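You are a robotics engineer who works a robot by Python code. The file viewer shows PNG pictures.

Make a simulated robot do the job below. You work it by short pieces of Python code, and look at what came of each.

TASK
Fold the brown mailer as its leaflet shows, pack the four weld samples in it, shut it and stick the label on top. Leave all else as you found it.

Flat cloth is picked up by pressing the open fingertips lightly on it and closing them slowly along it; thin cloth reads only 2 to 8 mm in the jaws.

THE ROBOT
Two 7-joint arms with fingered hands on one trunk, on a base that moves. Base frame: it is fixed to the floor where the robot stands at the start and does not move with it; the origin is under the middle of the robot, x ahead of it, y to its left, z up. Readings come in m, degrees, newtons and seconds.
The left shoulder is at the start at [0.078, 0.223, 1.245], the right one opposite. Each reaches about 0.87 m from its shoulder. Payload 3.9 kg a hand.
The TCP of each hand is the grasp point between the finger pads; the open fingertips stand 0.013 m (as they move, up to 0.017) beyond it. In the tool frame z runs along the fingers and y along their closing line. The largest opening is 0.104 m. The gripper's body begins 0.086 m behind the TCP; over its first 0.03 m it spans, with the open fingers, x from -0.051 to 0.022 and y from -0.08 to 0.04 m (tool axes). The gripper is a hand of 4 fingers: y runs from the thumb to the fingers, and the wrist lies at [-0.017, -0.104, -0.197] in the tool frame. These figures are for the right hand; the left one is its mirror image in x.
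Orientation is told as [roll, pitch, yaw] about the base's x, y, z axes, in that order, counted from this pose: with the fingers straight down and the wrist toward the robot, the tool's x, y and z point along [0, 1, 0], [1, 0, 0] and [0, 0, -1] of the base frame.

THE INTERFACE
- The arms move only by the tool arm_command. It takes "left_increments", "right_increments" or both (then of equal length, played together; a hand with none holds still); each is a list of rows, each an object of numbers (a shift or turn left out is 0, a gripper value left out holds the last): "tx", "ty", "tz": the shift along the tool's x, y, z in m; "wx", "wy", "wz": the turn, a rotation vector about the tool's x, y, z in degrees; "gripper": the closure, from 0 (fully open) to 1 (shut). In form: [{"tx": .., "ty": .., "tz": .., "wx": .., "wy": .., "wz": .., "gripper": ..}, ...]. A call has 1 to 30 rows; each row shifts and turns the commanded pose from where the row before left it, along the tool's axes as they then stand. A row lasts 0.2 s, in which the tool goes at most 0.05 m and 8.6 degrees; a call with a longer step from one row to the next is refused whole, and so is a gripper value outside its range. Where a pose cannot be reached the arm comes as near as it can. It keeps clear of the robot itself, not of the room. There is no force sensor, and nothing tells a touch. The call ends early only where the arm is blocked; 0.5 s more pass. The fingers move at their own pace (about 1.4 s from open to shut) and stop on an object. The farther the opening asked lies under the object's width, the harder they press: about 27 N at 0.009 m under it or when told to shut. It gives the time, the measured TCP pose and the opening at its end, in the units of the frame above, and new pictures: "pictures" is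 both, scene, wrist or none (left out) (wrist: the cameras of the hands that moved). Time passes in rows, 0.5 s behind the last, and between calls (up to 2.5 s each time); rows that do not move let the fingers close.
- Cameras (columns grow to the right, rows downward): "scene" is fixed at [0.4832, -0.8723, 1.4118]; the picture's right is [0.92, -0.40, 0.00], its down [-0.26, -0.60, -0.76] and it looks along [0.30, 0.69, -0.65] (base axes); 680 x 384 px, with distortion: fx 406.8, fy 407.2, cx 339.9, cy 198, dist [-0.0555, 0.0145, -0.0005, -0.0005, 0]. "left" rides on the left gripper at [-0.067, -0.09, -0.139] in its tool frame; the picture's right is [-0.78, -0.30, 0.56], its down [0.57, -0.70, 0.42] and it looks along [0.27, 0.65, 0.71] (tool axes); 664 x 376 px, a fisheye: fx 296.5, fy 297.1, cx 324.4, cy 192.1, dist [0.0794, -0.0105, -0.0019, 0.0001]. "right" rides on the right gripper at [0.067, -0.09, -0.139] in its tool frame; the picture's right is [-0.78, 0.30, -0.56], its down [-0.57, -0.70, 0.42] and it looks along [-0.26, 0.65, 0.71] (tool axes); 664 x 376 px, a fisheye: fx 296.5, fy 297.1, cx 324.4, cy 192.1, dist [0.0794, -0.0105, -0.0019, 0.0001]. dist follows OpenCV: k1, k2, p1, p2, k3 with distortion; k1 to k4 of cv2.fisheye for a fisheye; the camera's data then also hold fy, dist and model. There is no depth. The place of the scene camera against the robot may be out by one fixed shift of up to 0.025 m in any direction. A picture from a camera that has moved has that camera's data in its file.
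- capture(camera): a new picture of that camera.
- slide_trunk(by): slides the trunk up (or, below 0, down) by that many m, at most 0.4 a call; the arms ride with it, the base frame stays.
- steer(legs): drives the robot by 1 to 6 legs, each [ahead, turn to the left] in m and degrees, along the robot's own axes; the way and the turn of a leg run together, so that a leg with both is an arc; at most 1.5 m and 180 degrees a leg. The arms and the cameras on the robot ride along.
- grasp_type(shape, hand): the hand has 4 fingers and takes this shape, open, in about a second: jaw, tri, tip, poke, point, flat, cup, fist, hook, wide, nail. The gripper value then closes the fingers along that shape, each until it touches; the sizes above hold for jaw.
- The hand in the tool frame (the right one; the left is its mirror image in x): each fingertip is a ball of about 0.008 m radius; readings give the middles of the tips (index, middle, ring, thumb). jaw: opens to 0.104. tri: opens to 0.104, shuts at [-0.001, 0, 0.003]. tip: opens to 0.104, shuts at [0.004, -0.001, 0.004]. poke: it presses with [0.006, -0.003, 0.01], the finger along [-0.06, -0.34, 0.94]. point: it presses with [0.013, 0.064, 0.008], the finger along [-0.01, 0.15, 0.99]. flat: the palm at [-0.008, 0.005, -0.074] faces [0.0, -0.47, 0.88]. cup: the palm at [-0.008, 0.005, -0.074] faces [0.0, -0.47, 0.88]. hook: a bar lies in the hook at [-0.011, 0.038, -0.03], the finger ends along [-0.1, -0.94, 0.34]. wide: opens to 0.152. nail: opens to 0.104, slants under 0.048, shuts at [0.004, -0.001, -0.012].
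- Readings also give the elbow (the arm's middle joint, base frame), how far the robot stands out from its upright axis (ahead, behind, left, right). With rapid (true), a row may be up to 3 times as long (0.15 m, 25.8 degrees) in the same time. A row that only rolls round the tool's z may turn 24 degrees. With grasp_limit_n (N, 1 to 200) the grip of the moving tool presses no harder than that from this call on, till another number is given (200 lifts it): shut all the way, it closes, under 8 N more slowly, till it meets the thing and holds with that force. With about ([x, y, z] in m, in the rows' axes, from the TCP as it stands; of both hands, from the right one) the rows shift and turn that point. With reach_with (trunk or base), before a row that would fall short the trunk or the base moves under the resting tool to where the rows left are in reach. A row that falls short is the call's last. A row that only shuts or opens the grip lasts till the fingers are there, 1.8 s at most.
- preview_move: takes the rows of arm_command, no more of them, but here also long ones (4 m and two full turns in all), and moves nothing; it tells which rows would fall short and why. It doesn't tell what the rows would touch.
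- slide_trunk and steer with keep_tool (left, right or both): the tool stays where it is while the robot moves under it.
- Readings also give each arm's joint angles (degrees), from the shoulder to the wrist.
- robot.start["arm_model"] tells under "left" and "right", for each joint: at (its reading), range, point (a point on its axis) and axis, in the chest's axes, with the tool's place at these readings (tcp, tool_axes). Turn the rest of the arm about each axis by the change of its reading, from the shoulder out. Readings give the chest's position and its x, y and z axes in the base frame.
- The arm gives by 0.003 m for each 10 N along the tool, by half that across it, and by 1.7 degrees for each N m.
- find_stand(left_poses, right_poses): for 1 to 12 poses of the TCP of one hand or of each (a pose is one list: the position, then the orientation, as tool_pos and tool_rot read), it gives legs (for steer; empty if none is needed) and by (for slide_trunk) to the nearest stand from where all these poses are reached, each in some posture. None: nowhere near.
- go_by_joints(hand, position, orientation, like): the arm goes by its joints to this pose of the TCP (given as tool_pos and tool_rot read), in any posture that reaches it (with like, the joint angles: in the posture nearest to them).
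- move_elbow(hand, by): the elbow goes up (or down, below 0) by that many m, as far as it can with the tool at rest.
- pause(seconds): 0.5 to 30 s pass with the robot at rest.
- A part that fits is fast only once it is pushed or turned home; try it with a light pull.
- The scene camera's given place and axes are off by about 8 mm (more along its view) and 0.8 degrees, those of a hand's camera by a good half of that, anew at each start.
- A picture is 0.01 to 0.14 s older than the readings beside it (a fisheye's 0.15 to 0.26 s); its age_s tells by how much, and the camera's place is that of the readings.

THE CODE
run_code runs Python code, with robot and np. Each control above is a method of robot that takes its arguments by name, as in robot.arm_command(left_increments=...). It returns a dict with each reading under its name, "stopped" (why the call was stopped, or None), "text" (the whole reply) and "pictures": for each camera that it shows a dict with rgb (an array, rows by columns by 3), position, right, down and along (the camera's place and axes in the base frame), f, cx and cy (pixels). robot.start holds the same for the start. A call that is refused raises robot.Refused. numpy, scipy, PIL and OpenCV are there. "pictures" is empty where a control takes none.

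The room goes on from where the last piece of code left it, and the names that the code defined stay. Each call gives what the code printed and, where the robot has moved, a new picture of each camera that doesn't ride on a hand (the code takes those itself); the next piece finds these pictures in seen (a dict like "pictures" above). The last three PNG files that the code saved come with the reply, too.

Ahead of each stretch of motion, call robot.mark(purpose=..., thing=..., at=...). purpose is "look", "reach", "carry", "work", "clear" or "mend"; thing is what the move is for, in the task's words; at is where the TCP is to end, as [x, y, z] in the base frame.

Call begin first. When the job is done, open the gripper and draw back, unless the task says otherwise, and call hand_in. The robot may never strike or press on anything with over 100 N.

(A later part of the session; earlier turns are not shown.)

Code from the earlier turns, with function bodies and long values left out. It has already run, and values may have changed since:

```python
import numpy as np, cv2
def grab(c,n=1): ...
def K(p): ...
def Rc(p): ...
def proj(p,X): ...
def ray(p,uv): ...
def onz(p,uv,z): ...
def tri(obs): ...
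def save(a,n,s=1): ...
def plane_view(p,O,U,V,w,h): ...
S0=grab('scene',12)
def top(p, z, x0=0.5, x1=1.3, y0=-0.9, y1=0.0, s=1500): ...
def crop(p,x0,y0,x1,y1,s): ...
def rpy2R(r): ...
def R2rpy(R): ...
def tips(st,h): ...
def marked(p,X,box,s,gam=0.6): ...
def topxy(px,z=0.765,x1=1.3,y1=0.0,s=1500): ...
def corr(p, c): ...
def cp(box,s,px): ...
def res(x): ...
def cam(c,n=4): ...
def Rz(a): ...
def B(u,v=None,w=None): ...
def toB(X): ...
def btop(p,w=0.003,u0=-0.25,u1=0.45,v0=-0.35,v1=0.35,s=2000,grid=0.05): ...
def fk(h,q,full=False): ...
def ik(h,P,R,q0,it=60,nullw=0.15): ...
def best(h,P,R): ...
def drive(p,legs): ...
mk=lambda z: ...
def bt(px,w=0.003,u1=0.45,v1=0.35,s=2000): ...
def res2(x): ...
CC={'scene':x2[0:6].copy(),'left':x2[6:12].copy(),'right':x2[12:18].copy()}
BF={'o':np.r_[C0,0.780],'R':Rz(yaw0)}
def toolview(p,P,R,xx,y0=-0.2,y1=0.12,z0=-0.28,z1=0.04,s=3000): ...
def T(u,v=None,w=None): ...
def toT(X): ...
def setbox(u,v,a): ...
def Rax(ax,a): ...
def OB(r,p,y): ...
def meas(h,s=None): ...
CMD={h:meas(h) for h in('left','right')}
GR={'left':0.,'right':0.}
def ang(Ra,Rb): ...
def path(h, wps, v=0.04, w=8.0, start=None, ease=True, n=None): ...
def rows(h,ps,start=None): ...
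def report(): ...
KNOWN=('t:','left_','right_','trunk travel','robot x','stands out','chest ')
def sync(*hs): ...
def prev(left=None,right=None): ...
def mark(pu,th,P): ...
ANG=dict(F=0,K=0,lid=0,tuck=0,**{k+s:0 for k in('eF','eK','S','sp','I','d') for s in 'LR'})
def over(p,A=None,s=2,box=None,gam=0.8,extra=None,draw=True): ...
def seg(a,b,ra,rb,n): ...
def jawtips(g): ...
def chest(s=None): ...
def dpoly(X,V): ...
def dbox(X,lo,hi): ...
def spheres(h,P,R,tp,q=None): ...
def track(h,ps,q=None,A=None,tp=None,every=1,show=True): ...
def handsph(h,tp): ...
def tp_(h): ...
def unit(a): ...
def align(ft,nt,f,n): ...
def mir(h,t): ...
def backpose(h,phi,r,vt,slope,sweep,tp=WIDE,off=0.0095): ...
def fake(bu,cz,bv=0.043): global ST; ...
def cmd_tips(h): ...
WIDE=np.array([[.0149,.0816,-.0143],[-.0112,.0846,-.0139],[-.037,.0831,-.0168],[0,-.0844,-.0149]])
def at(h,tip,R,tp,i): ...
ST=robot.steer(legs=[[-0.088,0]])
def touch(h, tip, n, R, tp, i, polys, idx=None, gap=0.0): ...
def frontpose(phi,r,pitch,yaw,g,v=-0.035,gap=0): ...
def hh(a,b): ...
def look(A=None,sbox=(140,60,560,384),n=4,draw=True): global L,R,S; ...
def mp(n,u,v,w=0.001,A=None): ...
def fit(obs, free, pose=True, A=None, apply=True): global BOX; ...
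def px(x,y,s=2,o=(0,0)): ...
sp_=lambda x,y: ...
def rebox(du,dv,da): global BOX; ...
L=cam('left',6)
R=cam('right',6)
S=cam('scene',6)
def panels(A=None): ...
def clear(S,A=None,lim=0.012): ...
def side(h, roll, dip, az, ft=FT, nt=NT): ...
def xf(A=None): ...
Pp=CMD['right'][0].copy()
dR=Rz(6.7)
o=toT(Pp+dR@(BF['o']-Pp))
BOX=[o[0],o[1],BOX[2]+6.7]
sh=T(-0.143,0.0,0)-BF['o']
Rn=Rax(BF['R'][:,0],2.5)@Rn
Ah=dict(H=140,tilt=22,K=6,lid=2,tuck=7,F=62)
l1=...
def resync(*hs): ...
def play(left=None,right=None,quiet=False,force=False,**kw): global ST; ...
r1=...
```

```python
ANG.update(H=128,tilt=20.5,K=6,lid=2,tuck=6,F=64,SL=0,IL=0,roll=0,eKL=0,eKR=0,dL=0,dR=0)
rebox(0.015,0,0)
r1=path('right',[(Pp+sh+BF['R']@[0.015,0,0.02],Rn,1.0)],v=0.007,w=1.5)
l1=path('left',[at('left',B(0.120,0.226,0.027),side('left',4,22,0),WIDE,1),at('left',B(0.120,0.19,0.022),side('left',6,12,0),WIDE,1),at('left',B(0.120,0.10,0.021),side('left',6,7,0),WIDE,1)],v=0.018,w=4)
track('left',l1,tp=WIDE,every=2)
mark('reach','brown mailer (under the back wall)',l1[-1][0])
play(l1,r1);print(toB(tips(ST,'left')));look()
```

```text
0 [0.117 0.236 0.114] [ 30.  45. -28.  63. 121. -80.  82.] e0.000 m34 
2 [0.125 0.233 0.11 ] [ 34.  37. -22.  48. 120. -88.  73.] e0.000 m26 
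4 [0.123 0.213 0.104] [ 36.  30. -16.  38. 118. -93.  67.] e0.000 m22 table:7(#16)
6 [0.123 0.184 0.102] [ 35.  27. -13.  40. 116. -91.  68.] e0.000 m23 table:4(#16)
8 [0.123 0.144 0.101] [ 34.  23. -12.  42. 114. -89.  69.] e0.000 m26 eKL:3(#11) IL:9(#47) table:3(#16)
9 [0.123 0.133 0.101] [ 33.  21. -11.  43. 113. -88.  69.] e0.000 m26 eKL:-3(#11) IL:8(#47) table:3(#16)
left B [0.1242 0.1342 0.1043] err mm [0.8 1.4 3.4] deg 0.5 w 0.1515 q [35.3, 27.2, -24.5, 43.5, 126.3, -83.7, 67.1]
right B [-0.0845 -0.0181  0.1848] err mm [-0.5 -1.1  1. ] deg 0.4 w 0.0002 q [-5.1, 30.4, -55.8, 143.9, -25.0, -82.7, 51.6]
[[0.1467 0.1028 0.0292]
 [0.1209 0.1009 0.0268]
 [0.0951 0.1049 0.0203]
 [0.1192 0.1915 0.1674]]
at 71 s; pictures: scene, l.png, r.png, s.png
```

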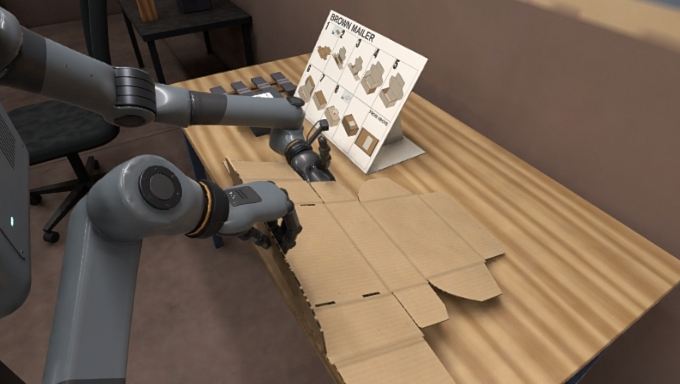

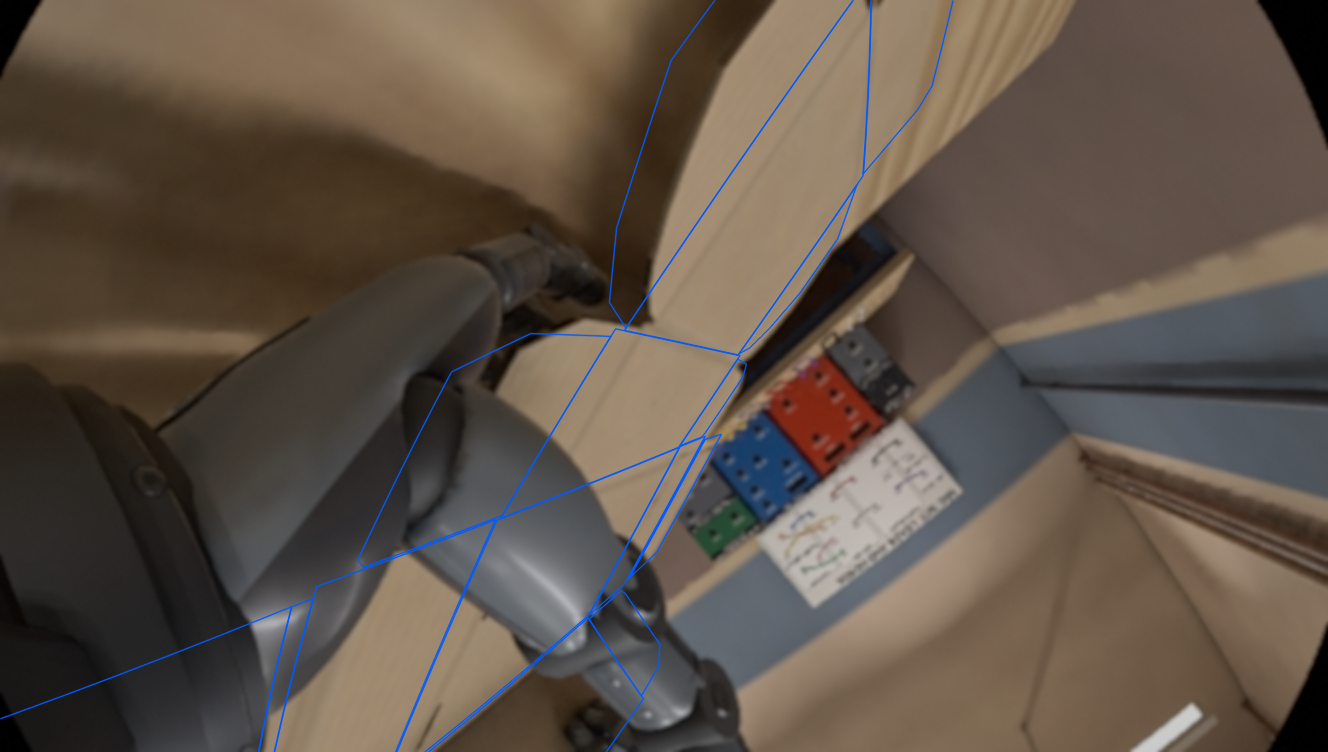

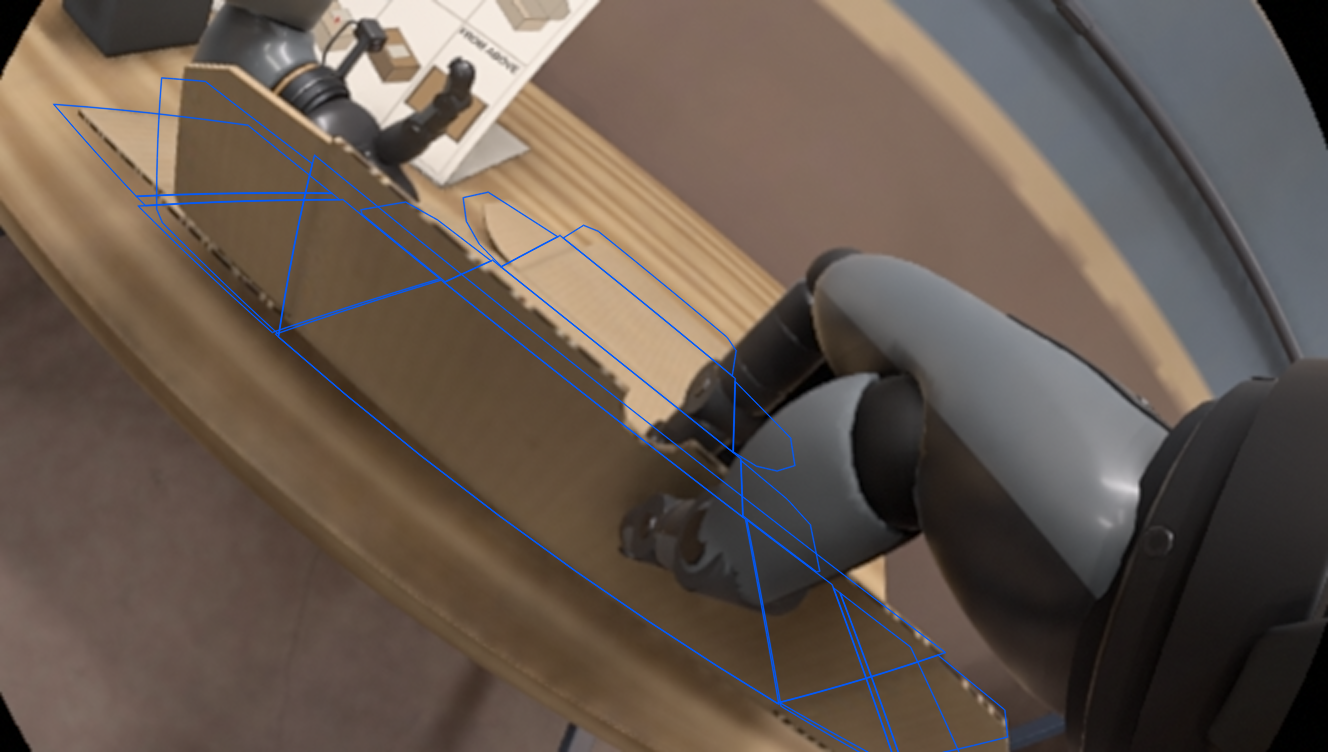

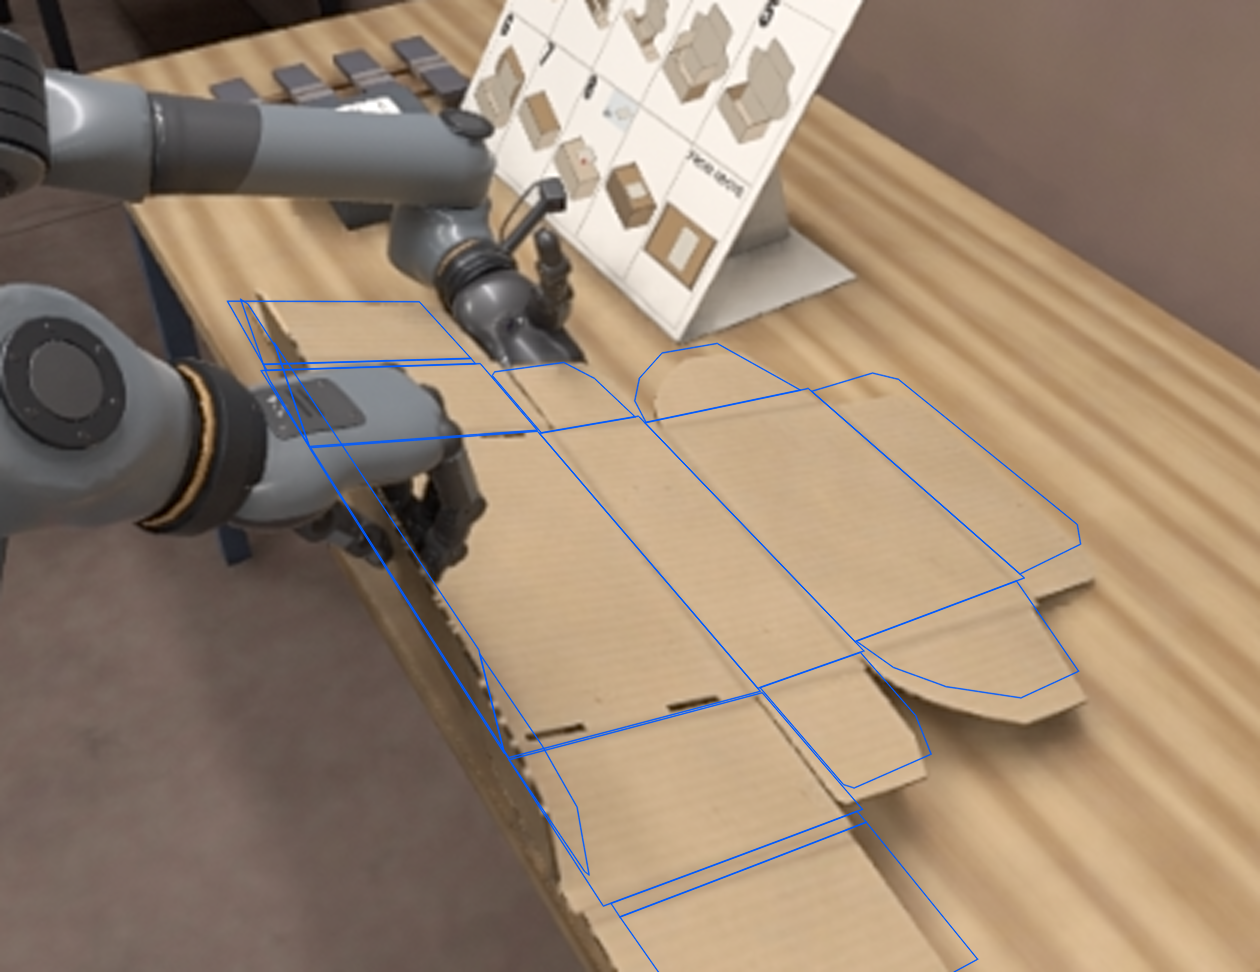

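```python
ob=[(S,sp_(527,737),'floor',-.0585,-.1165),(S,sp_(584,727),'floor',-.0255,-.1165),(S,sp_(669,707),'floor',.0255,-.1165),(S,sp_(718,699),'floor',.0585,-.1165),(S,sp_(481,436),'floor',.0255,.1165),(S,sp_(525,435),'floor',.0585,.1165),
(S,sp_(864,665),'lid',.162,-.113),(S,sp_(657,423),'lid',.162,.113),(S,sp_(1036,601),'lid',.316,-.110),(S,sp_(1085,701),'dR',.282,-.186),(S,sp_(926,776),'eKR',.144,-.194),(S,sp_(1095,578),'tuck',.38,-.107),(S,sp_(553,428),'floor',.081,.122),
(L,px(652,322),'lid',.162,.113),(L,px(723,71),'dL',.228,.186),(L,px(872,5),'lid',.316,.110),(L,px(520,351),'eKL',.144,.194),(L,px(584,319),'eKL',.156,.17),
(R,px(78,112),'IL',-.074,.293),(R,px(335,142),'F',-.162,.12),(R,px(186,66),'eFL',-.144,.194),(R,px(160,200),'SL',-.081,.206),(R,px(283,318),'floor',-.081,.122)]
fit(ob,['H','tilt','roll','K','lid','tuck','F','eKL','eKR','dL','dR','SL','IL'])
print(toB(tips(ST,'left')));print(clear(spheres('left',*meas('left'),tp_('left'),np.array(ST['left_joint angles']))));print(toB(meas('right')[0]),R2rpy(BF['R'].T@meas('right')[1]))
```

```text
box [-0.1294 -0.0037 -4.407 ] {'H': 129.9, 'tilt': 19.1, 'roll': -0.4, 'K': 2.0, 'lid': 3.2, 'tuck': 1.8, 'F': 66.8, 'eKL': 1.3, 'eKR': -1.0, 'dL': 1.5, 'dR': -0.0, 'SL': -2.1, 'IL': -2.6} res [-0.3  1.   0.4  0.2  0.3  0.8  0.9 -0.2  0.5  0.4  0.9 -0.  -1.3 -1.8  1.3  1.5  0.2  1.   1.1  0.7  0.7  0.5  1.1  0.7  0.2  0.1 -1.1  1.7  0.4 -0.9  0.9
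 -1.3  0.1  0.1 -0.4  0.3 -0.6 -0.2 -1.8 -1.5  1.8 -0.  -1.6 -0.6  1.   1.7]
[[0.141  0.1154 0.0292]
 [0.1154 0.1118 0.0268]
 [0.0894 0.1142 0.0203]
 [0.108  0.2021 0.1674]]
eKL:3(#11) IL:-3(#47) table:8(#29)
[-0.0821 -0.0198  0.1848] [  2.6    -12.5     10.0658]
at 71 s; pictures: none, as the robot has not moved
```

```python
Xf=xf()['F'];relF=Xf[0].T@(toB(meas('right')[0])-Xf[1]);print('TCP in front-wall coords',relF)
Alift=dict(ANG);BOXlift=list(BOX)
BOX=[-0.143,0.0,-0.8];setbox(*BOX)
ANG.update(H=0,tilt=0,roll=0,K=0,lid=0,tuck=1,F=78,SL=0,IL=0,eKL=0,eKR=0,dL=0,dR=0)
FING=list(range(0,8))+list(range(13,21))+list(range(26,34))
def backp(phi,r,roll,dip,az,v=0.098,h='left',gap=0,tp=None):
    tp=WIDE if tp is None else tp
    ph=np.radians(phi);e=np.array([np.cos(ph),0,np.sin(ph)]);n=BF['R']@np.array([np.sin(ph),0,-np.cos(ph)]);Pn=panels({'K':phi})
    return (*touch(h,B(np.array([.0805,v,.003])+r*e),n,side(h,roll,dip,az),tp,0,[Pn['K'],Pn['lid']],FING,gap),0.)
spec=[(25,.080,32,3,-4),(45,.080,54,7,-10),(68,.078,78,12,-14),(90,.075,100,18,-14),(108,.072,118,26,-8),(124,.069,136,34,-2),(139,.066,150,42,2)]
q=np.array(ST['left_joint angles'])
for sp1 in spec:
    p=backp(*sp1);q=track('left',[p],q,A={'K':sp1[0]},tp=WIDE);print('     ',sp1,np.round(toB(p[0]+WIDE*[-1,1,1]@p[1].T),3).tolist())
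```

```text
TCP in front-wall coords [-0.1323 -0.0201  0.0051]
0 [0.109 0.139 0.084] [  48.   16.    2.   11.  100. -101.   28.] e0.014 m9 K:-1(#7) lid:0(#7) eKL:-10(#24) dL:2(#6) table:-17(#29)
      (25, 0.08, 32, 3, -4) [[0.157, 0.098, 0.028], [0.136, 0.098, 0.013], [0.115, 0.104, -0.002], [0.083, 0.203, 0.135]]
0 [0.084 0.145 0.088] [  49.   16.    3.   14.   91. -104.    8.] e0.007 m10 K:-1(#7) lid:0(#7) eKL:-1(#24) dL:3(#6) table:0(#29)
      (45, 0.08, 54, 7, -10) [[0.144, 0.098, 0.053], [0.13, 0.101, 0.03], [0.117, 0.109, 0.01], [0.049, 0.212, 0.129]]
0 [0.056 0.154 0.081] [  37.   16.    1.   40.   90. -106.   -4.] e0.000 m9 K:-1(#7) lid:0(#7) eKL:8(#5) dL:4(#6)
      (68, 0.078, 78, 12, -14) [[0.119, 0.098, 0.072], [0.116, 0.102, 0.046], [0.113, 0.111, 0.022], [0.017, 0.226, 0.105]]
0 [0.035 0.16  0.064] [  28.   18.   -4.   59.   90. -102.  -18.] e0.000 m13 K:-1(#7) lid:2(#7) eKL:9(#5) dL:6(#6)
      (90, 0.075, 100, 18, -14) [[0.09, 0.098, 0.078], [0.098, 0.102, 0.053], [0.105, 0.111, 0.03], [-0.004, 0.236, 0.075]]
0 [0.019 0.162 0.05 ] [ 17.  22.  -8.  79.  87. -93. -25.] e0.000 m22 K:0(#7) lid:4(#7) eKL:9(#5) dL:7(#6)
      (108, 0.072, 118, 26, -8) [[0.067, 0.098, 0.074], [0.082, 0.104, 0.054], [0.097, 0.114, 0.035], [-0.021, 0.238, 0.054]]
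0 [0.013 0.168 0.036] [ 11.  26. -12.  92.  81. -84. -33.] e0.000 m30 K:-1(#7) lid:6(#7) eKL:11(#6) dL:9(#6)
      (124, 0.069, 136, 34, -2) [[0.05, 0.098, 0.066], [0.07, 0.105, 0.05], [0.09, 0.117, 0.038], [-0.024, 0.245, 0.039]]
0 [0.011 0.174 0.028] [  8.  30. -17. 100.  74. -79. -37.] e0.000 m35 K:-1(#7) lid:9(#7) dL:12(#6)
      (139, 0.066, 150, 42, 2) [[0.037, 0.098, 0.053], [0.06, 0.105, 0.044], [0.083, 0.116, 0.037], [-0.02, 0.254, 0.035]]
at 71 s; pictures: none, as the robot has not moved
```

```python
def backp(phi,r,roll,dip,az,v=0.102,h='left',gap=0,tp=None):
    tp=WIDE if tp is None else tp
    ph=np.radians(phi);e=np.array([np.cos(ph),0,np.sin(ph)]);n=BF['R']@np.array([np.sin(ph),0,-np.cos(ph)]);Pn=panels({'K':phi})
    return (*touch(h,B(np.array([.0805,v,.003])+r*e),n,side(h,roll,dip,az),tp,2,[Pn['K'],Pn['lid']],FING,gap),0.)
spec=[(38,.056,14,8,0),(55,.058,30,10,-3),(72,.060,48,12,-6),(90,.060,66,14,-8),(108,.058,84,16,-8),(124,.055,98,20,-8),(139,.052,110,26,-8)]
q=np.array(ST['left_joint angles'])
for sp1 in spec:
    p=backp(*sp1);q=track('left',[p],q,A={'K':sp1[0]},tp=WIDE);print('     ',sp1,np.round(toB(p[0]+WIDE*[-1,1,1]@p[1].T),3).tolist())
l1=path('left',[backp(*s_) for s_ in spec],v=0.014,w=6);prev(l1)
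```

```text
0 [0.148 0.129 0.117] [ 38.  25. -21.  41. 122. -85.  61.] e0.000 m29 K:-1(#33) lid:10(#20) eKL:-11(#38) dL:5(#12)
      (38, 0.056, 14, 8, 0) [[0.18, 0.099, 0.045], [0.155, 0.098, 0.036], [0.13, 0.102, 0.03], [0.135, 0.186, 0.18]]
0 [0.117 0.126 0.134] [ 32.  28. -20.  56. 119. -85.  52.] e0.000 m30 K:-1(#33) lid:10(#20) eKL:-9(#38) dL:4(#11)
      (55, 0.058, 30, 10, -3) [[0.165, 0.094, 0.073], [0.143, 0.095, 0.058], [0.122, 0.102, 0.045], [0.092, 0.183, 0.193]]
0 [0.079 0.127 0.141] [ 27.  30. -19.  67. 116. -86.  39.] e0.000 m29 K:-1(#33) lid:9(#20) eKL:0(#38) dL:4(#11)
      (72, 0.06, 48, 12, -6) [[0.14, 0.089, 0.096], [0.124, 0.093, 0.076], [0.108, 0.102, 0.057], [0.044, 0.187, 0.192]]
0 [0.04  0.132 0.135] [ 22.  32. -18.  76. 113. -86.  25.] e0.000 m29 K:-1(#33) lid:8(#20) eKL:5(#32) dL:11(#10)
      (90, 0.06, 66, 14, -8) [[0.107, 0.087, 0.11], [0.099, 0.092, 0.085], [0.09, 0.102, 0.063], [-0.003, 0.195, 0.173]]
0 [0.005 0.137 0.115] [ 16.  33. -17.  83. 110. -85.   9.] e0.000 m30 K:0(#33) lid:7(#20) eKL:6(#32)
      (108, 0.058, 84, 16, -8) [[0.072, 0.087, 0.111], [0.072, 0.092, 0.085], [0.072, 0.102, 0.061], [-0.042, 0.205, 0.138]]
0 [-0.017  0.141  0.092] [ 13.  35. -18.  89. 106. -82.  -3.] e0.000 m32 K:0(#33) lid:8(#20) eKL:7(#32)
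      (124, 0.055, 98, 20, -8) [[0.045, 0.085, 0.102], [0.052, 0.091, 0.077], [0.058, 0.102, 0.054], [-0.064, 0.211, 0.107]]
0 [-0.031  0.145  0.07 ] [ 11.  37. -20.  94. 100. -79. -12.] e0.000 m35 K:-1(#33) lid:9(#20) eKL:8(#32)
      (139, 0.052, 110, 26, -8) [[0.024, 0.083, 0.087], [0.036, 0.09, 0.064], [0.047, 0.102, 0.044], [-0.074, 0.218, 0.081]]
20 rows: every row is in reach
left fingertips at the last pose, as now bent (base frame): [[0.638, -0.354, 0.866], [0.646, -0.345, 0.843], [0.658, -0.332, 0.824], [0.52, -0.236, 0.861]]
at 71 s; pictures: scene
```

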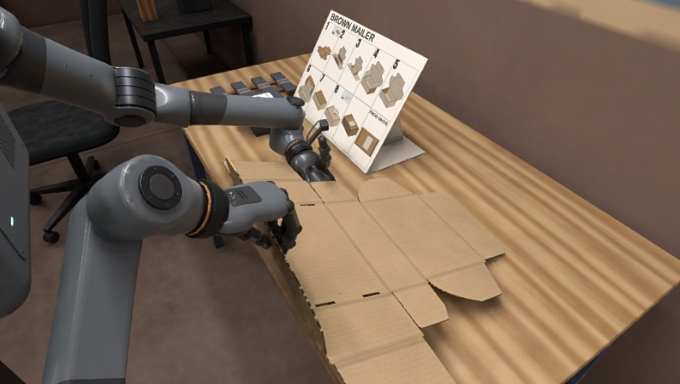

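```python
Pl_=B(-0.092,-0.0195,0.056);Rl_=OB(0,-12,8.5)
r1=path('right',[(0.5*(CMD['right'][0]+Pl_)+BF['R']@[0.004,0,0],None,1.0),(Pl_+[0,0,0.015],Rl_,1.0),(Pl_,Rl_,1.0,0.01)],v=0.022)
l1=path('left',[at('left',B(0.126,0.102,0.024),side('left',8,7,0),WIDE,2)],v=0.004,w=1)
track('left',l1[-1:],tp=WIDE,A={'K':20})
mark('carry','brown mailer (set the floor down)',Pl_)
play(l1,r1);look({'K':10})
```

```text
0 [0.152 0.131 0.108] [ 40.  23. -20.  34. 122. -87.  64.] e0.000 m27 K:-8(#20) lid:-6(#7) eKL:-10(#29) dL:-8(#2) table:9(#16)
left B [0.152  0.1305 0.1072] err mm [-0.2 -0.6 -0.6] deg 0.4 w 0.1523 q [39.6, 24.7, -23.3, 35.9, 125.1, -86.0, 63.7]
right B [-0.0921 -0.0187  0.0554] err mm [-0.1  0.8 -0.6] deg 0.3 w 0.0002 q [-14.4, 35.6, -58.9, 127.1, -37.2, -61.1, 63.4]
at 73 s; pictures: scene, l.png, r.png, s.png
```

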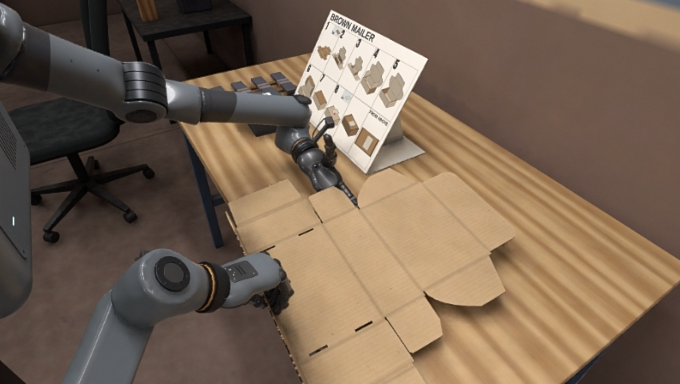

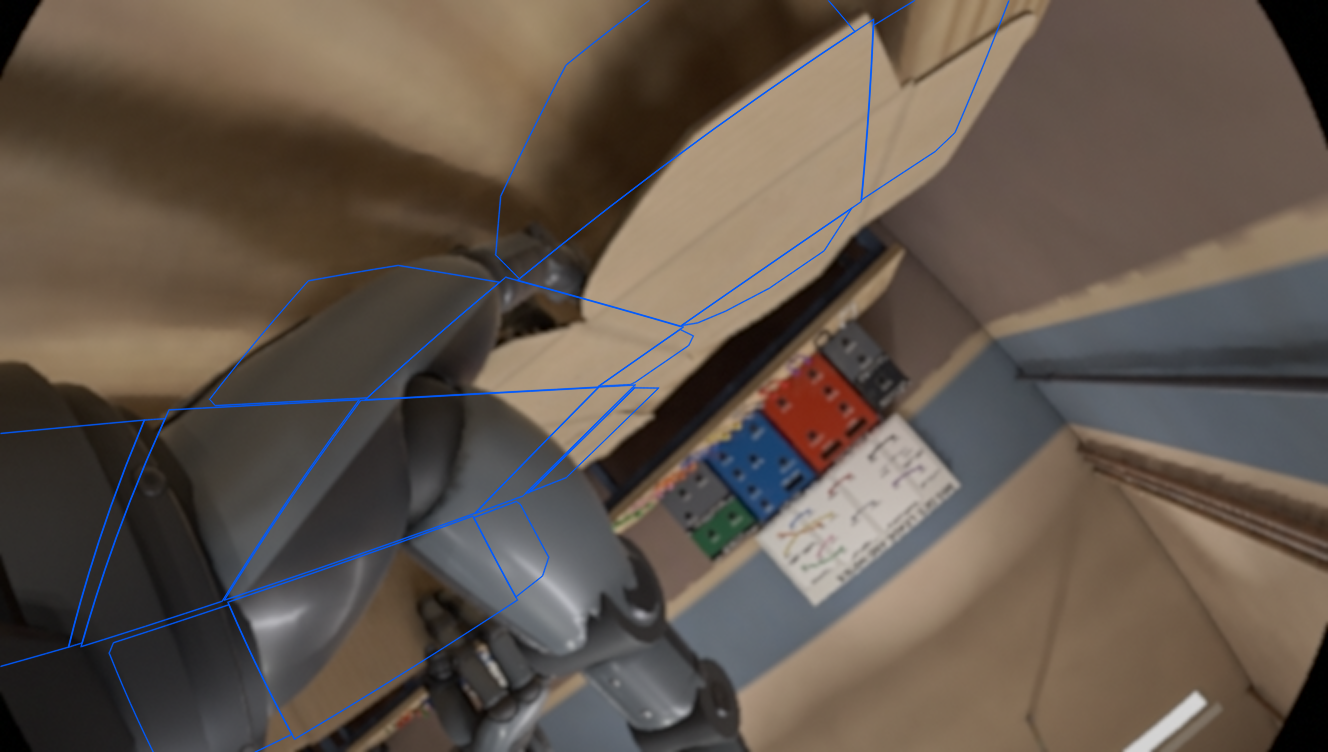

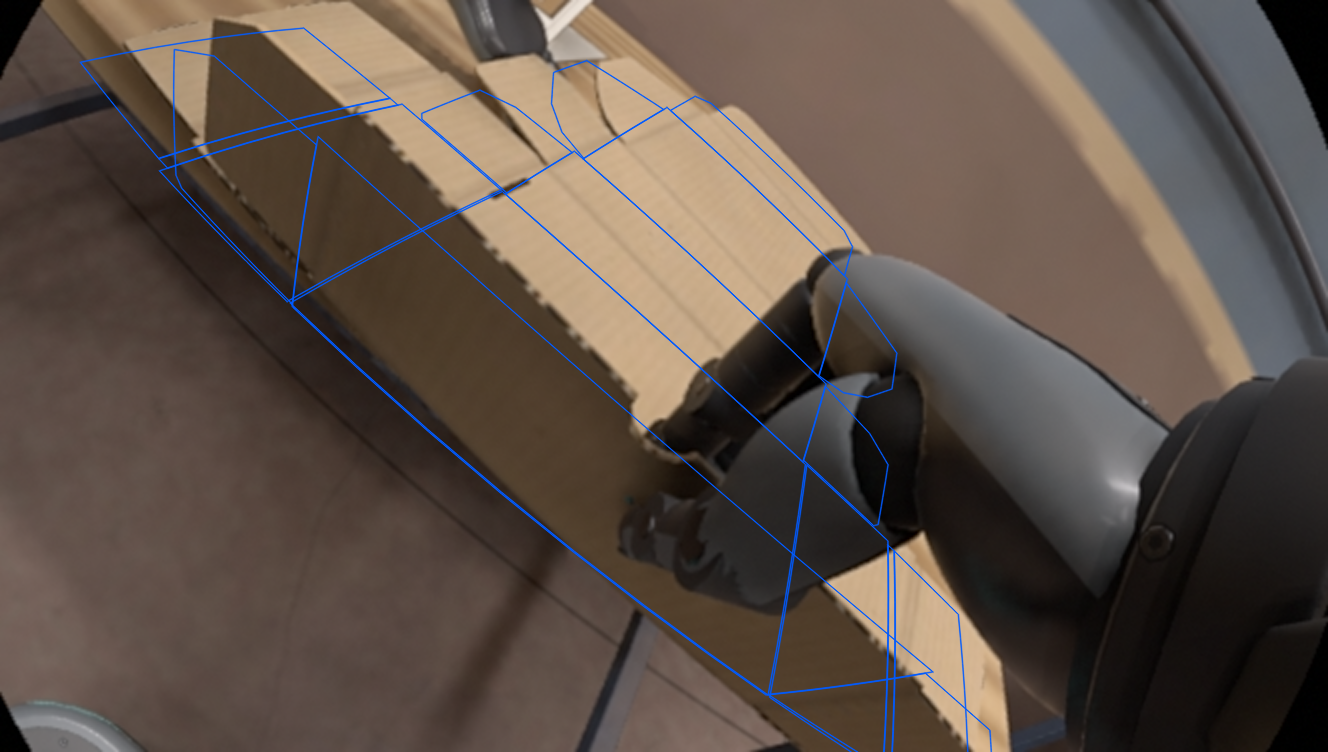

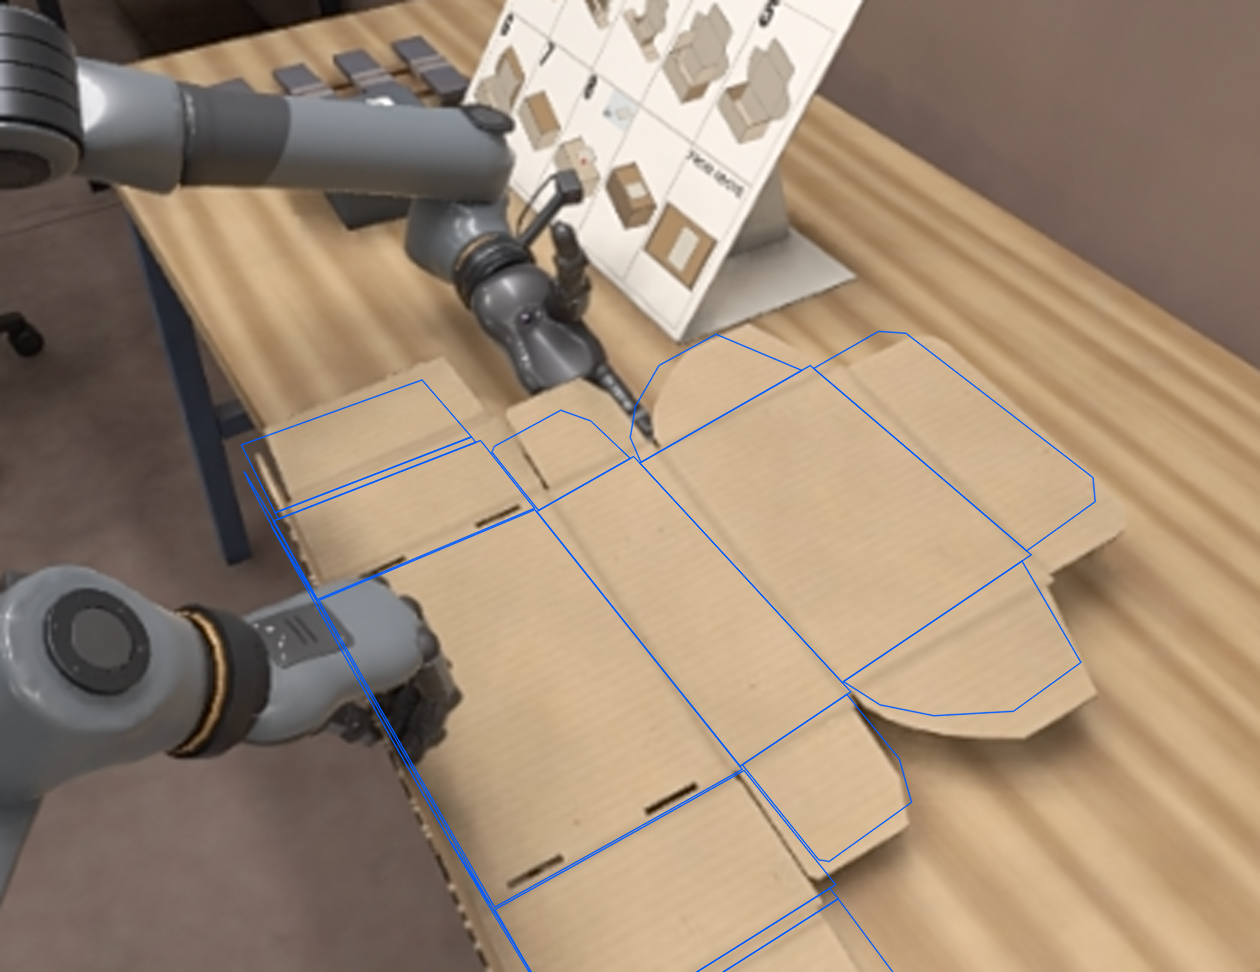

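```python
ob=[(S,sp_(510,885),'floor',-.0585,-.1165),(S,sp_(562,858),'floor',-.0255,-.1165),(S,sp_(647,811),'floor',.0255,-.1165),(S,sp_(696,786),'floor',.0585,-.1165),(S,sp_(476,526),'floor',.0255,.1165),(S,sp_(519,508),'floor',.0585,.1165),(S,sp_(405,558),'floor',-.0255,.1165),
(S,sp_(854,703),'lid',.162,-.113),(S,sp_(657,443),'lid',.162,.113),(S,sp_(1052,577),'lid',.316,-.110),(S,sp_(1096,692),'dR',.282,-.186),(S,sp_(907,825),'eKR',.144,-.194),(S,sp_(548,489),'floor',.081,.122),(S,sp_(442,359),'IL',.074,.293),
(L,px(584,318),'lid',.162,.113),(L,px(868,14),'dL',.282,.186),(L,px(912,83),'lid',.316,.110),
(R,px(124,46),'IL',-.074,.293),(R,px(358,108),'F',-.162,.12),(R,px(214,18),'eFL',-.144,.194),(R,px(194,139),'SL',-.081,.206),(R,px(527,181),'floor',.0585,.1165),(R,px(478,63),'eKL',.083,.193),(R,px(536,56),'eKL',.144,.194)]
fit(ob,['H','tilt','roll','K','lid','F','eKL','dL','dR','SL'])
print(toB(tips(ST,'left')));print(toB(meas('right')[0]),R2rpy(BF['R'].T@meas('right')[1]))
Sc=corr(S0,CC['scene']);print(toT(onz(Sc,[(160.5,88.5),(205,168),(262,258),(333,376)],0.78)))
print(toT(B(np.array([[-.077,.25,0],[-.081,.2,0],[-.081,-.2,0],[-.077,-.25,0]]))))
```

```text
box [-0.145  -0.0047 -5.2215] {'H': 2.8, 'tilt': -6.9, 'roll': 2.5, 'K': -0.3, 'lid': 1.2, 'F': 86.2, 'eKL': 10.8, 'dL': 1.0, 'dR': 4.7, 'SL': -3.6} res [-0.5  0.3  0.6 -0.4 -0.1  0.5  0.9 -0.4  0.8 -0.1  1.3 -0.7  0.9 -0.3 -1.5 -1.8  0.7  2.3  0.5  1.   1.3  0.4  0.9  0.7  0.4 -0.6  1.9 -1.2 -0.3  0.   0.1
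 -0.1  0.9 -0.6 -2.2 -1.8 -1.9 -0.3  2.2 -1.6 -2.9  3.7  1.4  0.5 -0.2  1.   0.7 -0.7]
[[0.1706 0.1169 0.0315]
 [0.1452 0.1145 0.0276]
 [0.1185 0.1151 0.0226]
 [0.132  0.2036 0.1699]]
[-0.0888 -0.0209  0.0554] [  0.2    -12.2     12.9803]
[[-0.18    0.972   0.    ]
 [-0.1937  0.4581  0.    ]
 [-0.1928  0.1119  0.    ]
 [-0.1986 -0.1639  0.    ]]
[[-0.199   0.2513  0.    ]
 [-0.2075  0.2018  0.    ]
 [-0.2439 -0.1965  0.    ]
 [-0.2445 -0.2467  0.    ]]
at 73 s; pictures: none, as the robot has not moved
```

```python
Atilt=dict(ANG)
l1=path('left',[at('left',B(0.122,0.101,0.024),side('left',8,7,0),WIDE,2)],v=0.006,w=2)
P0=CMD['right'][0].copy()
PH=B(0.0,-0.04,0.004);RH=OB(0,-10,10)
r1=[(*CMD['right'],1.0)]*2+[(*CMD['right'],0.68)]
r1+=path('right',[(P0+BF['R']@[-0.004,-0.003,0.047],None,0.68,0.02),(B(-0.045,-0.032,0.108),RH,0.75,0.025),(B(-0.003,-0.04,0.06),None,0.85,0.025),(B(0,-0.04,0.022),None,0.85,0.02),(PH,None,0.85,0.007)],start=r1[-1])
track('right',r1,A={'F':78},every=1)
```

```text
0 [-0.089 -0.022  0.056] [-14.  35. -59. 127. -37. -62.  63.] e0.000 m16 F:-8(#45)
1 [-0.089 -0.022  0.056] [-14.  35. -59. 127. -37. -62.  63.] e0.000 m16 F:-8(#45)
2 [-0.089 -0.022  0.056] [-14.  35. -59. 127. -37. -62.  63.] e0.000 m16 F:5(#44)
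3 [-0.091 -0.022  0.069] [-14.  36. -59. 130. -37. -64.  62.] e0.000 m14 F:3(#45)
4 [-0.093 -0.023  0.092] [-14.  35. -59. 134. -35. -67.  59.] e0.000 m10 F:0(#46)
5 [-0.093 -0.025  0.103] [-15.  35. -59. 136. -35. -68.  57.] e0.000 m8 F:8(#46)
6 [-0.074 -0.028  0.107] [-12.  33. -56. 135. -31. -70.  55.] e0.000 m9 
7 [-0.046 -0.032  0.108] [ -9.  31. -53. 133. -26. -72.  53.] e0.000 m11 
8 [-0.026 -0.036  0.098] [ -7.  30. -50. 130. -23. -70.  53.] e0.000 m14 
9 [-0.009 -0.039  0.077] [ -6.  30. -49. 125. -22. -66.  53.] e0.000 m19 
10 [-0.002 -0.04   0.055] [ -6.  30. -49. 121. -22. -63.  55.] e0.000 m23 
11 [-0.001 -0.04   0.034] [ -6.  29. -49. 117. -24. -60.  56.] e0.000 m27 floor:10(#46)
12 [ 0.   -0.04  0.02] [ -6.  29. -49. 114. -25. -57.  58.] e0.000 m29 floor:-5(#46) table:6(#46)
13 [ 0.    -0.04   0.011] [ -7.  29. -50. 113. -25. -56.  59.] e0.000 m31 floor:-8(#33) table:-3(#46)
14 [ 0.    -0.04   0.005] [ -7.  29. -50. 112. -26. -55.  59.] e0.000 m32 floor:-9(#45) table:-9(#46)
15 [ 0.    -0.04   0.004] [ -6.  29. -50. 111. -26. -55.  59.] e0.000 m32 floor:-9(#45) table:-10(#46)
at 73 s; pictures: none, as the robot has not moved
```

```python
r1=[(*CMD['right'],1.0)]*2+[(*CMD['right'],0.55)]
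r1+=path('right',[(P0+BF['R']@[-0.008,-0.003,0.049],None,0.55,0.022),(B(-0.05,-0.032,0.112),RH,0.7,0.025),(B(-0.003,-0.04,0.06),None,0.85,0.025),(B(0,-0.04,0.022),None,0.85,0.02),(PH,None,0.85,0.007)],start=r1[-1])
track('right',r1[2:9],A={'F':78},every=1)
mark('reach','brown mailer (hold the floor down)',PH)
play(l1,r1);print(toB(tips(ST,'right')),toB(tips(ST,'left')))
ANG.update(H=0,tilt=0,roll=0,K=30,lid=0,F=78,SL=0,eKL=10,dR=0);look()
```

```text
0 [-0.089 -0.022  0.056] [-14.  35. -59. 127. -37. -62.  63.] e0.000 m16 F:8(#43)
1 [-0.093 -0.022  0.07 ] [-15.  36. -59. 130. -37. -64.  62.] e0.000 m13 F:10(#45)
2 [-0.096 -0.023  0.094] [-15.  36. -59. 134. -36. -67.  59.] e0.000 m9 F:10(#46)
3 [-0.096 -0.025  0.106] [-15.  35. -59. 136. -35. -69.  57.] e0.000 m7 
4 [-0.074 -0.029  0.11 ] [-12.  33. -56. 135. -30. -71.  55.] e0.000 m8 
5 [-0.047 -0.032  0.112] [ -9.  30. -52. 133. -26. -73.  53.] e0.000 m10 
6 [-0.027 -0.036  0.1  ] [ -8.  30. -50. 130. -23. -70.  52.] e0.000 m14 
Traceback (most recent call last):
  File "code54", line 6, in <module>
    play(l1,r1);print(toB(tips(ST,'right')),toB(tips(ST,'left')))
    ~~~~^^^^^^^
  File "code46", line 15, in play
    if 'every row is in reach' not in t: raise RuntimeError('preview: '+t.split('\n')[0])
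                                         ^^^^^^^^^^^^^^^^^^^^^^^^^^^^^^^^^^^^^^^^^^^^^^^^
RuntimeError: preview: left hand would fall short: row 3 (row 3: the arm is stretched; short by 0.005 m and 1.0 degrees; the last pose is in reach with the trunk moved by -0.1 m; with reach_with the robot looks for a place from which the rows are in reach)
at 73 s; pictures: scene
```

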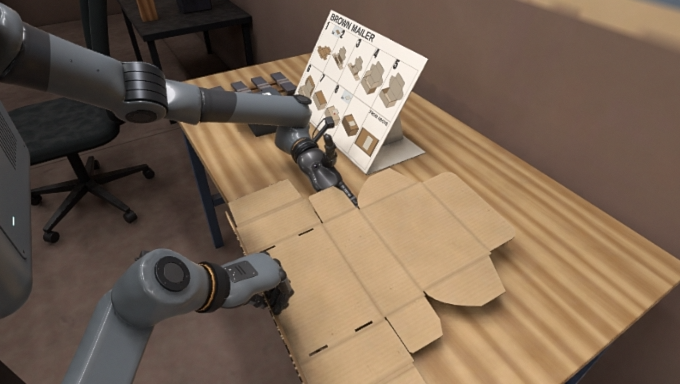

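```python
l1=path('left',[at('left',B(0.120,0.101,0.024),side('left',8,7,5.5),WIDE,2)],v=0.006,w=2)
mark('reach','brown mailer (hold the floor down)',PH)
play(l1,r1);print(toB(tips(ST,'right')),toB(tips(ST,'left')))
ANG.update(H=0,tilt=0,roll=0,K=30,lid=0,F=78,SL=0,eKL=10,dR=0);look()
```

```text
left B [0.1402 0.1327 0.1066] err mm [-3.   0.2 -1.2] deg 0.8 w 0.1522 q [38.2, 25.3, -26.3, 39.8, 127.5, -82.0, 63.8]
right B [ 0.0016 -0.0376  0.0206] err mm [ 1.6  2.4 16.6] deg 1.1 w 0.016 q [-4.5, 31.0, -50.8, 113.9, -24.3, -56.6, 60.5]
[[ 0.0165 -0.027   0.0189]
 [ 0.02   -0.0456  0.0199]
 [ 0.0225 -0.0651  0.024 ]
 [-0.0069 -0.0395  0.0172]] [[0.169  0.1043 0.0327]
 [0.1437 0.1005 0.0267]
 [0.1174 0.1022 0.0189]
 [0.1274 0.189  0.1695]]
at 77 s; pictures: scene, l.png, r.png, s.png
```

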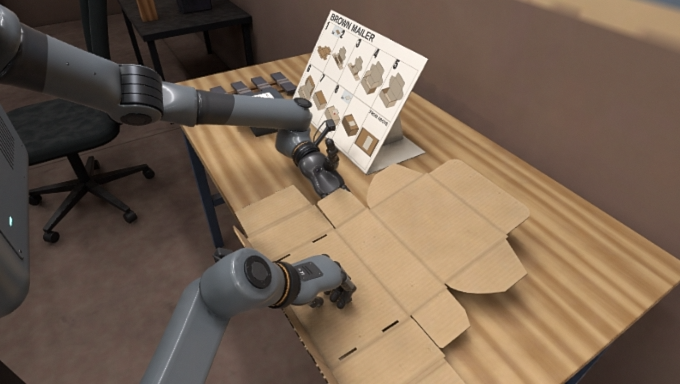

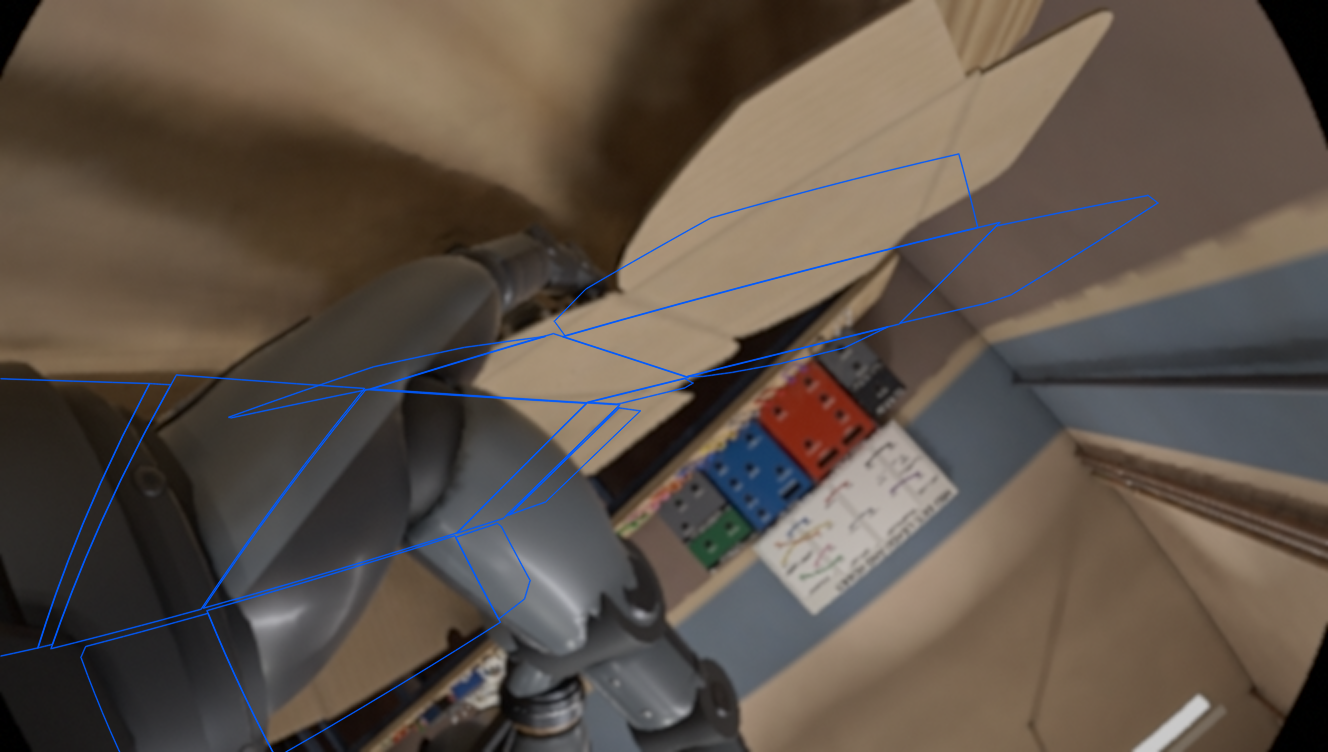

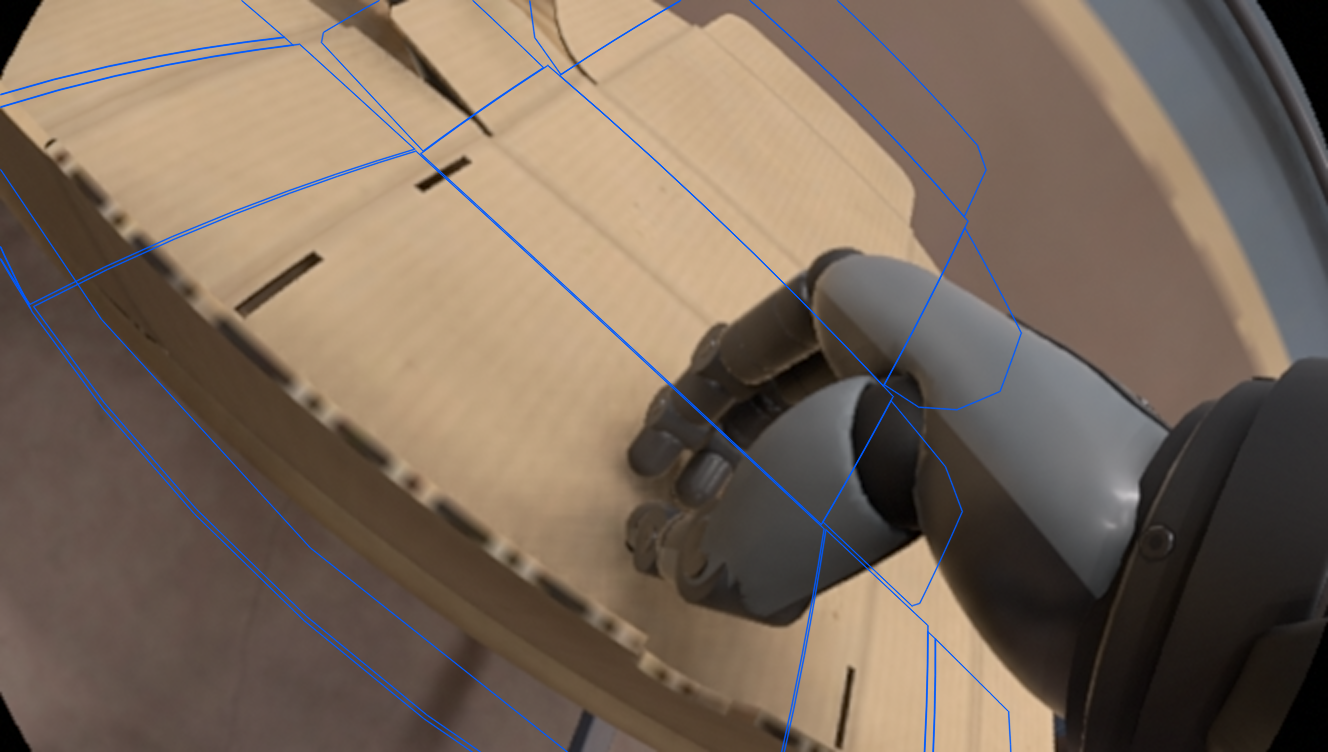

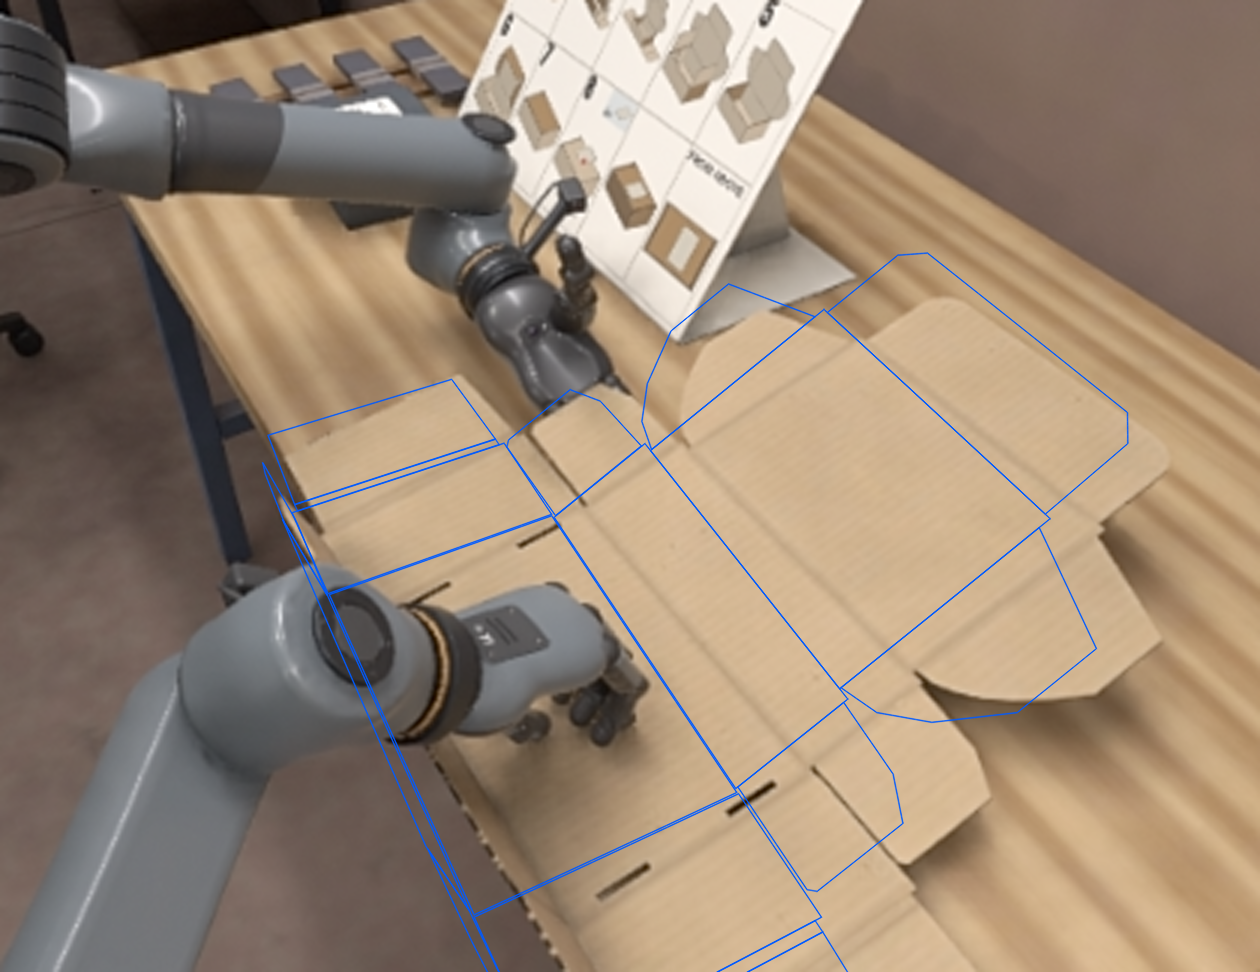

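```python
ob=[(S,sp_(598,897),'floor',-.0585,-.1165),(S,sp_(649,866),'floor',-.0255,-.1165),(S,sp_(728,813),'floor',.0255,-.1165),(S,sp_(774,784),'floor',.0585,-.1165),(S,sp_(518,546),'floor',.0255,.1165),(S,sp_(560,524),'floor',.0585,.1165),(S,sp_(450,583),'floor',-.0255,.1165),
(S,sp_(916,673),'lid',.162,-.113),(S,sp_(691,446),'lid',.162,.113),(S,sp_(1100,527),'lid',.316,-.110),(S,sp_(1161,641),'dR',.282,-.186),(S,sp_(990,799),'eKR',.144,-.194),(S,sp_(585,505),'floor',.081,.122),(S,sp_(812,767),'floor',.081,-.122),(S,sp_(460,375),'IL',.074,.293),
(L,px(621,290),'lid',.162,.113),(L,px(742,102),'dL',.228,.186),(L,px(978,72),'lid',.316,.110),(L,px(472,383),'eKL',.144,.194),
(R,px(50,144),'F',-.162,.12),(R,px(237,314),'floor',-.0585,.1165),(R,px(319,256),'floor',-.0255,.1165),(R,px(418,190),'floor',.0255,.1165),(R,px(468,159),'floor',.0585,.1165),(R,px(492,135),'floor',.081,.122),(R,px(392,8),'eKL',.083,.193),(R,px(596,83),'lid',.162,.113),(R,px(851,668),'floor',.0585,-.1165)]
fit(ob,['H','tilt','roll','K','lid','F','eKL','dL','dR','SL'])
print(toB(tips(ST,'left')));print(toB(tips(ST,'right')));print(clear(spheres('left',*meas('left'),tp_('left'),np.array(ST['left_joint angles']))));print(toT(panels()['floor']))
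```

```text
box [-0.1228 -0.0333 -0.8715] {'H': -3.0, 'tilt': -4.4, 'roll': 4.2, 'K': 12.7, 'lid': -4.0, 'F': 75.4, 'eKL': 12.5, 'dL': -6.1, 'dR': 26.2, 'SL': -3.7} res [ -2.4   6.4  -2.    5.9  -2.5   7.5  -1.9   7.2  -0.6   1.3  -0.2   1.5  -0.8   0.2  -2.8   8.6  -0.9   2.3  -0.6  10.1  -1.6   0.3  -3.2   9.9  -0.4   1.3
  -2.    8.7   0.5  -0.1  -0.5   6.6  -4.2   3.1  -3.5   6.    9.7  -5.3  -1.5  -2.1  -3.8   2.1  -2.2   1.8  -0.3   2.8   0.4   3.6  -1.5   3.1  -0.2   0.8
   2.5   3.3  -2.3 -68.3]
[[0.1538 0.1194 0.0327]
 [0.1282 0.1176 0.0267]
 [0.1022 0.1213 0.0189]
 [0.1187 0.207  0.1695]]
[[-0.0083  0.0001  0.0189]
 [-0.0062 -0.0187  0.0199]
 [-0.0052 -0.0384  0.024 ]
 [-0.0325 -0.0106  0.0172]]
K:-1(#20) lid:6(#7) eKL:-1(#33) dL:4(#7) table:7(#29)
[[-0.2043 -0.1539 -0.0105]
 [-0.202   0.09    0.0074]
 [-0.0415  0.0875  0.0199]
 [-0.0438 -0.1564  0.0019]]
at 77 s; pictures: none, as the robot has not moved
```

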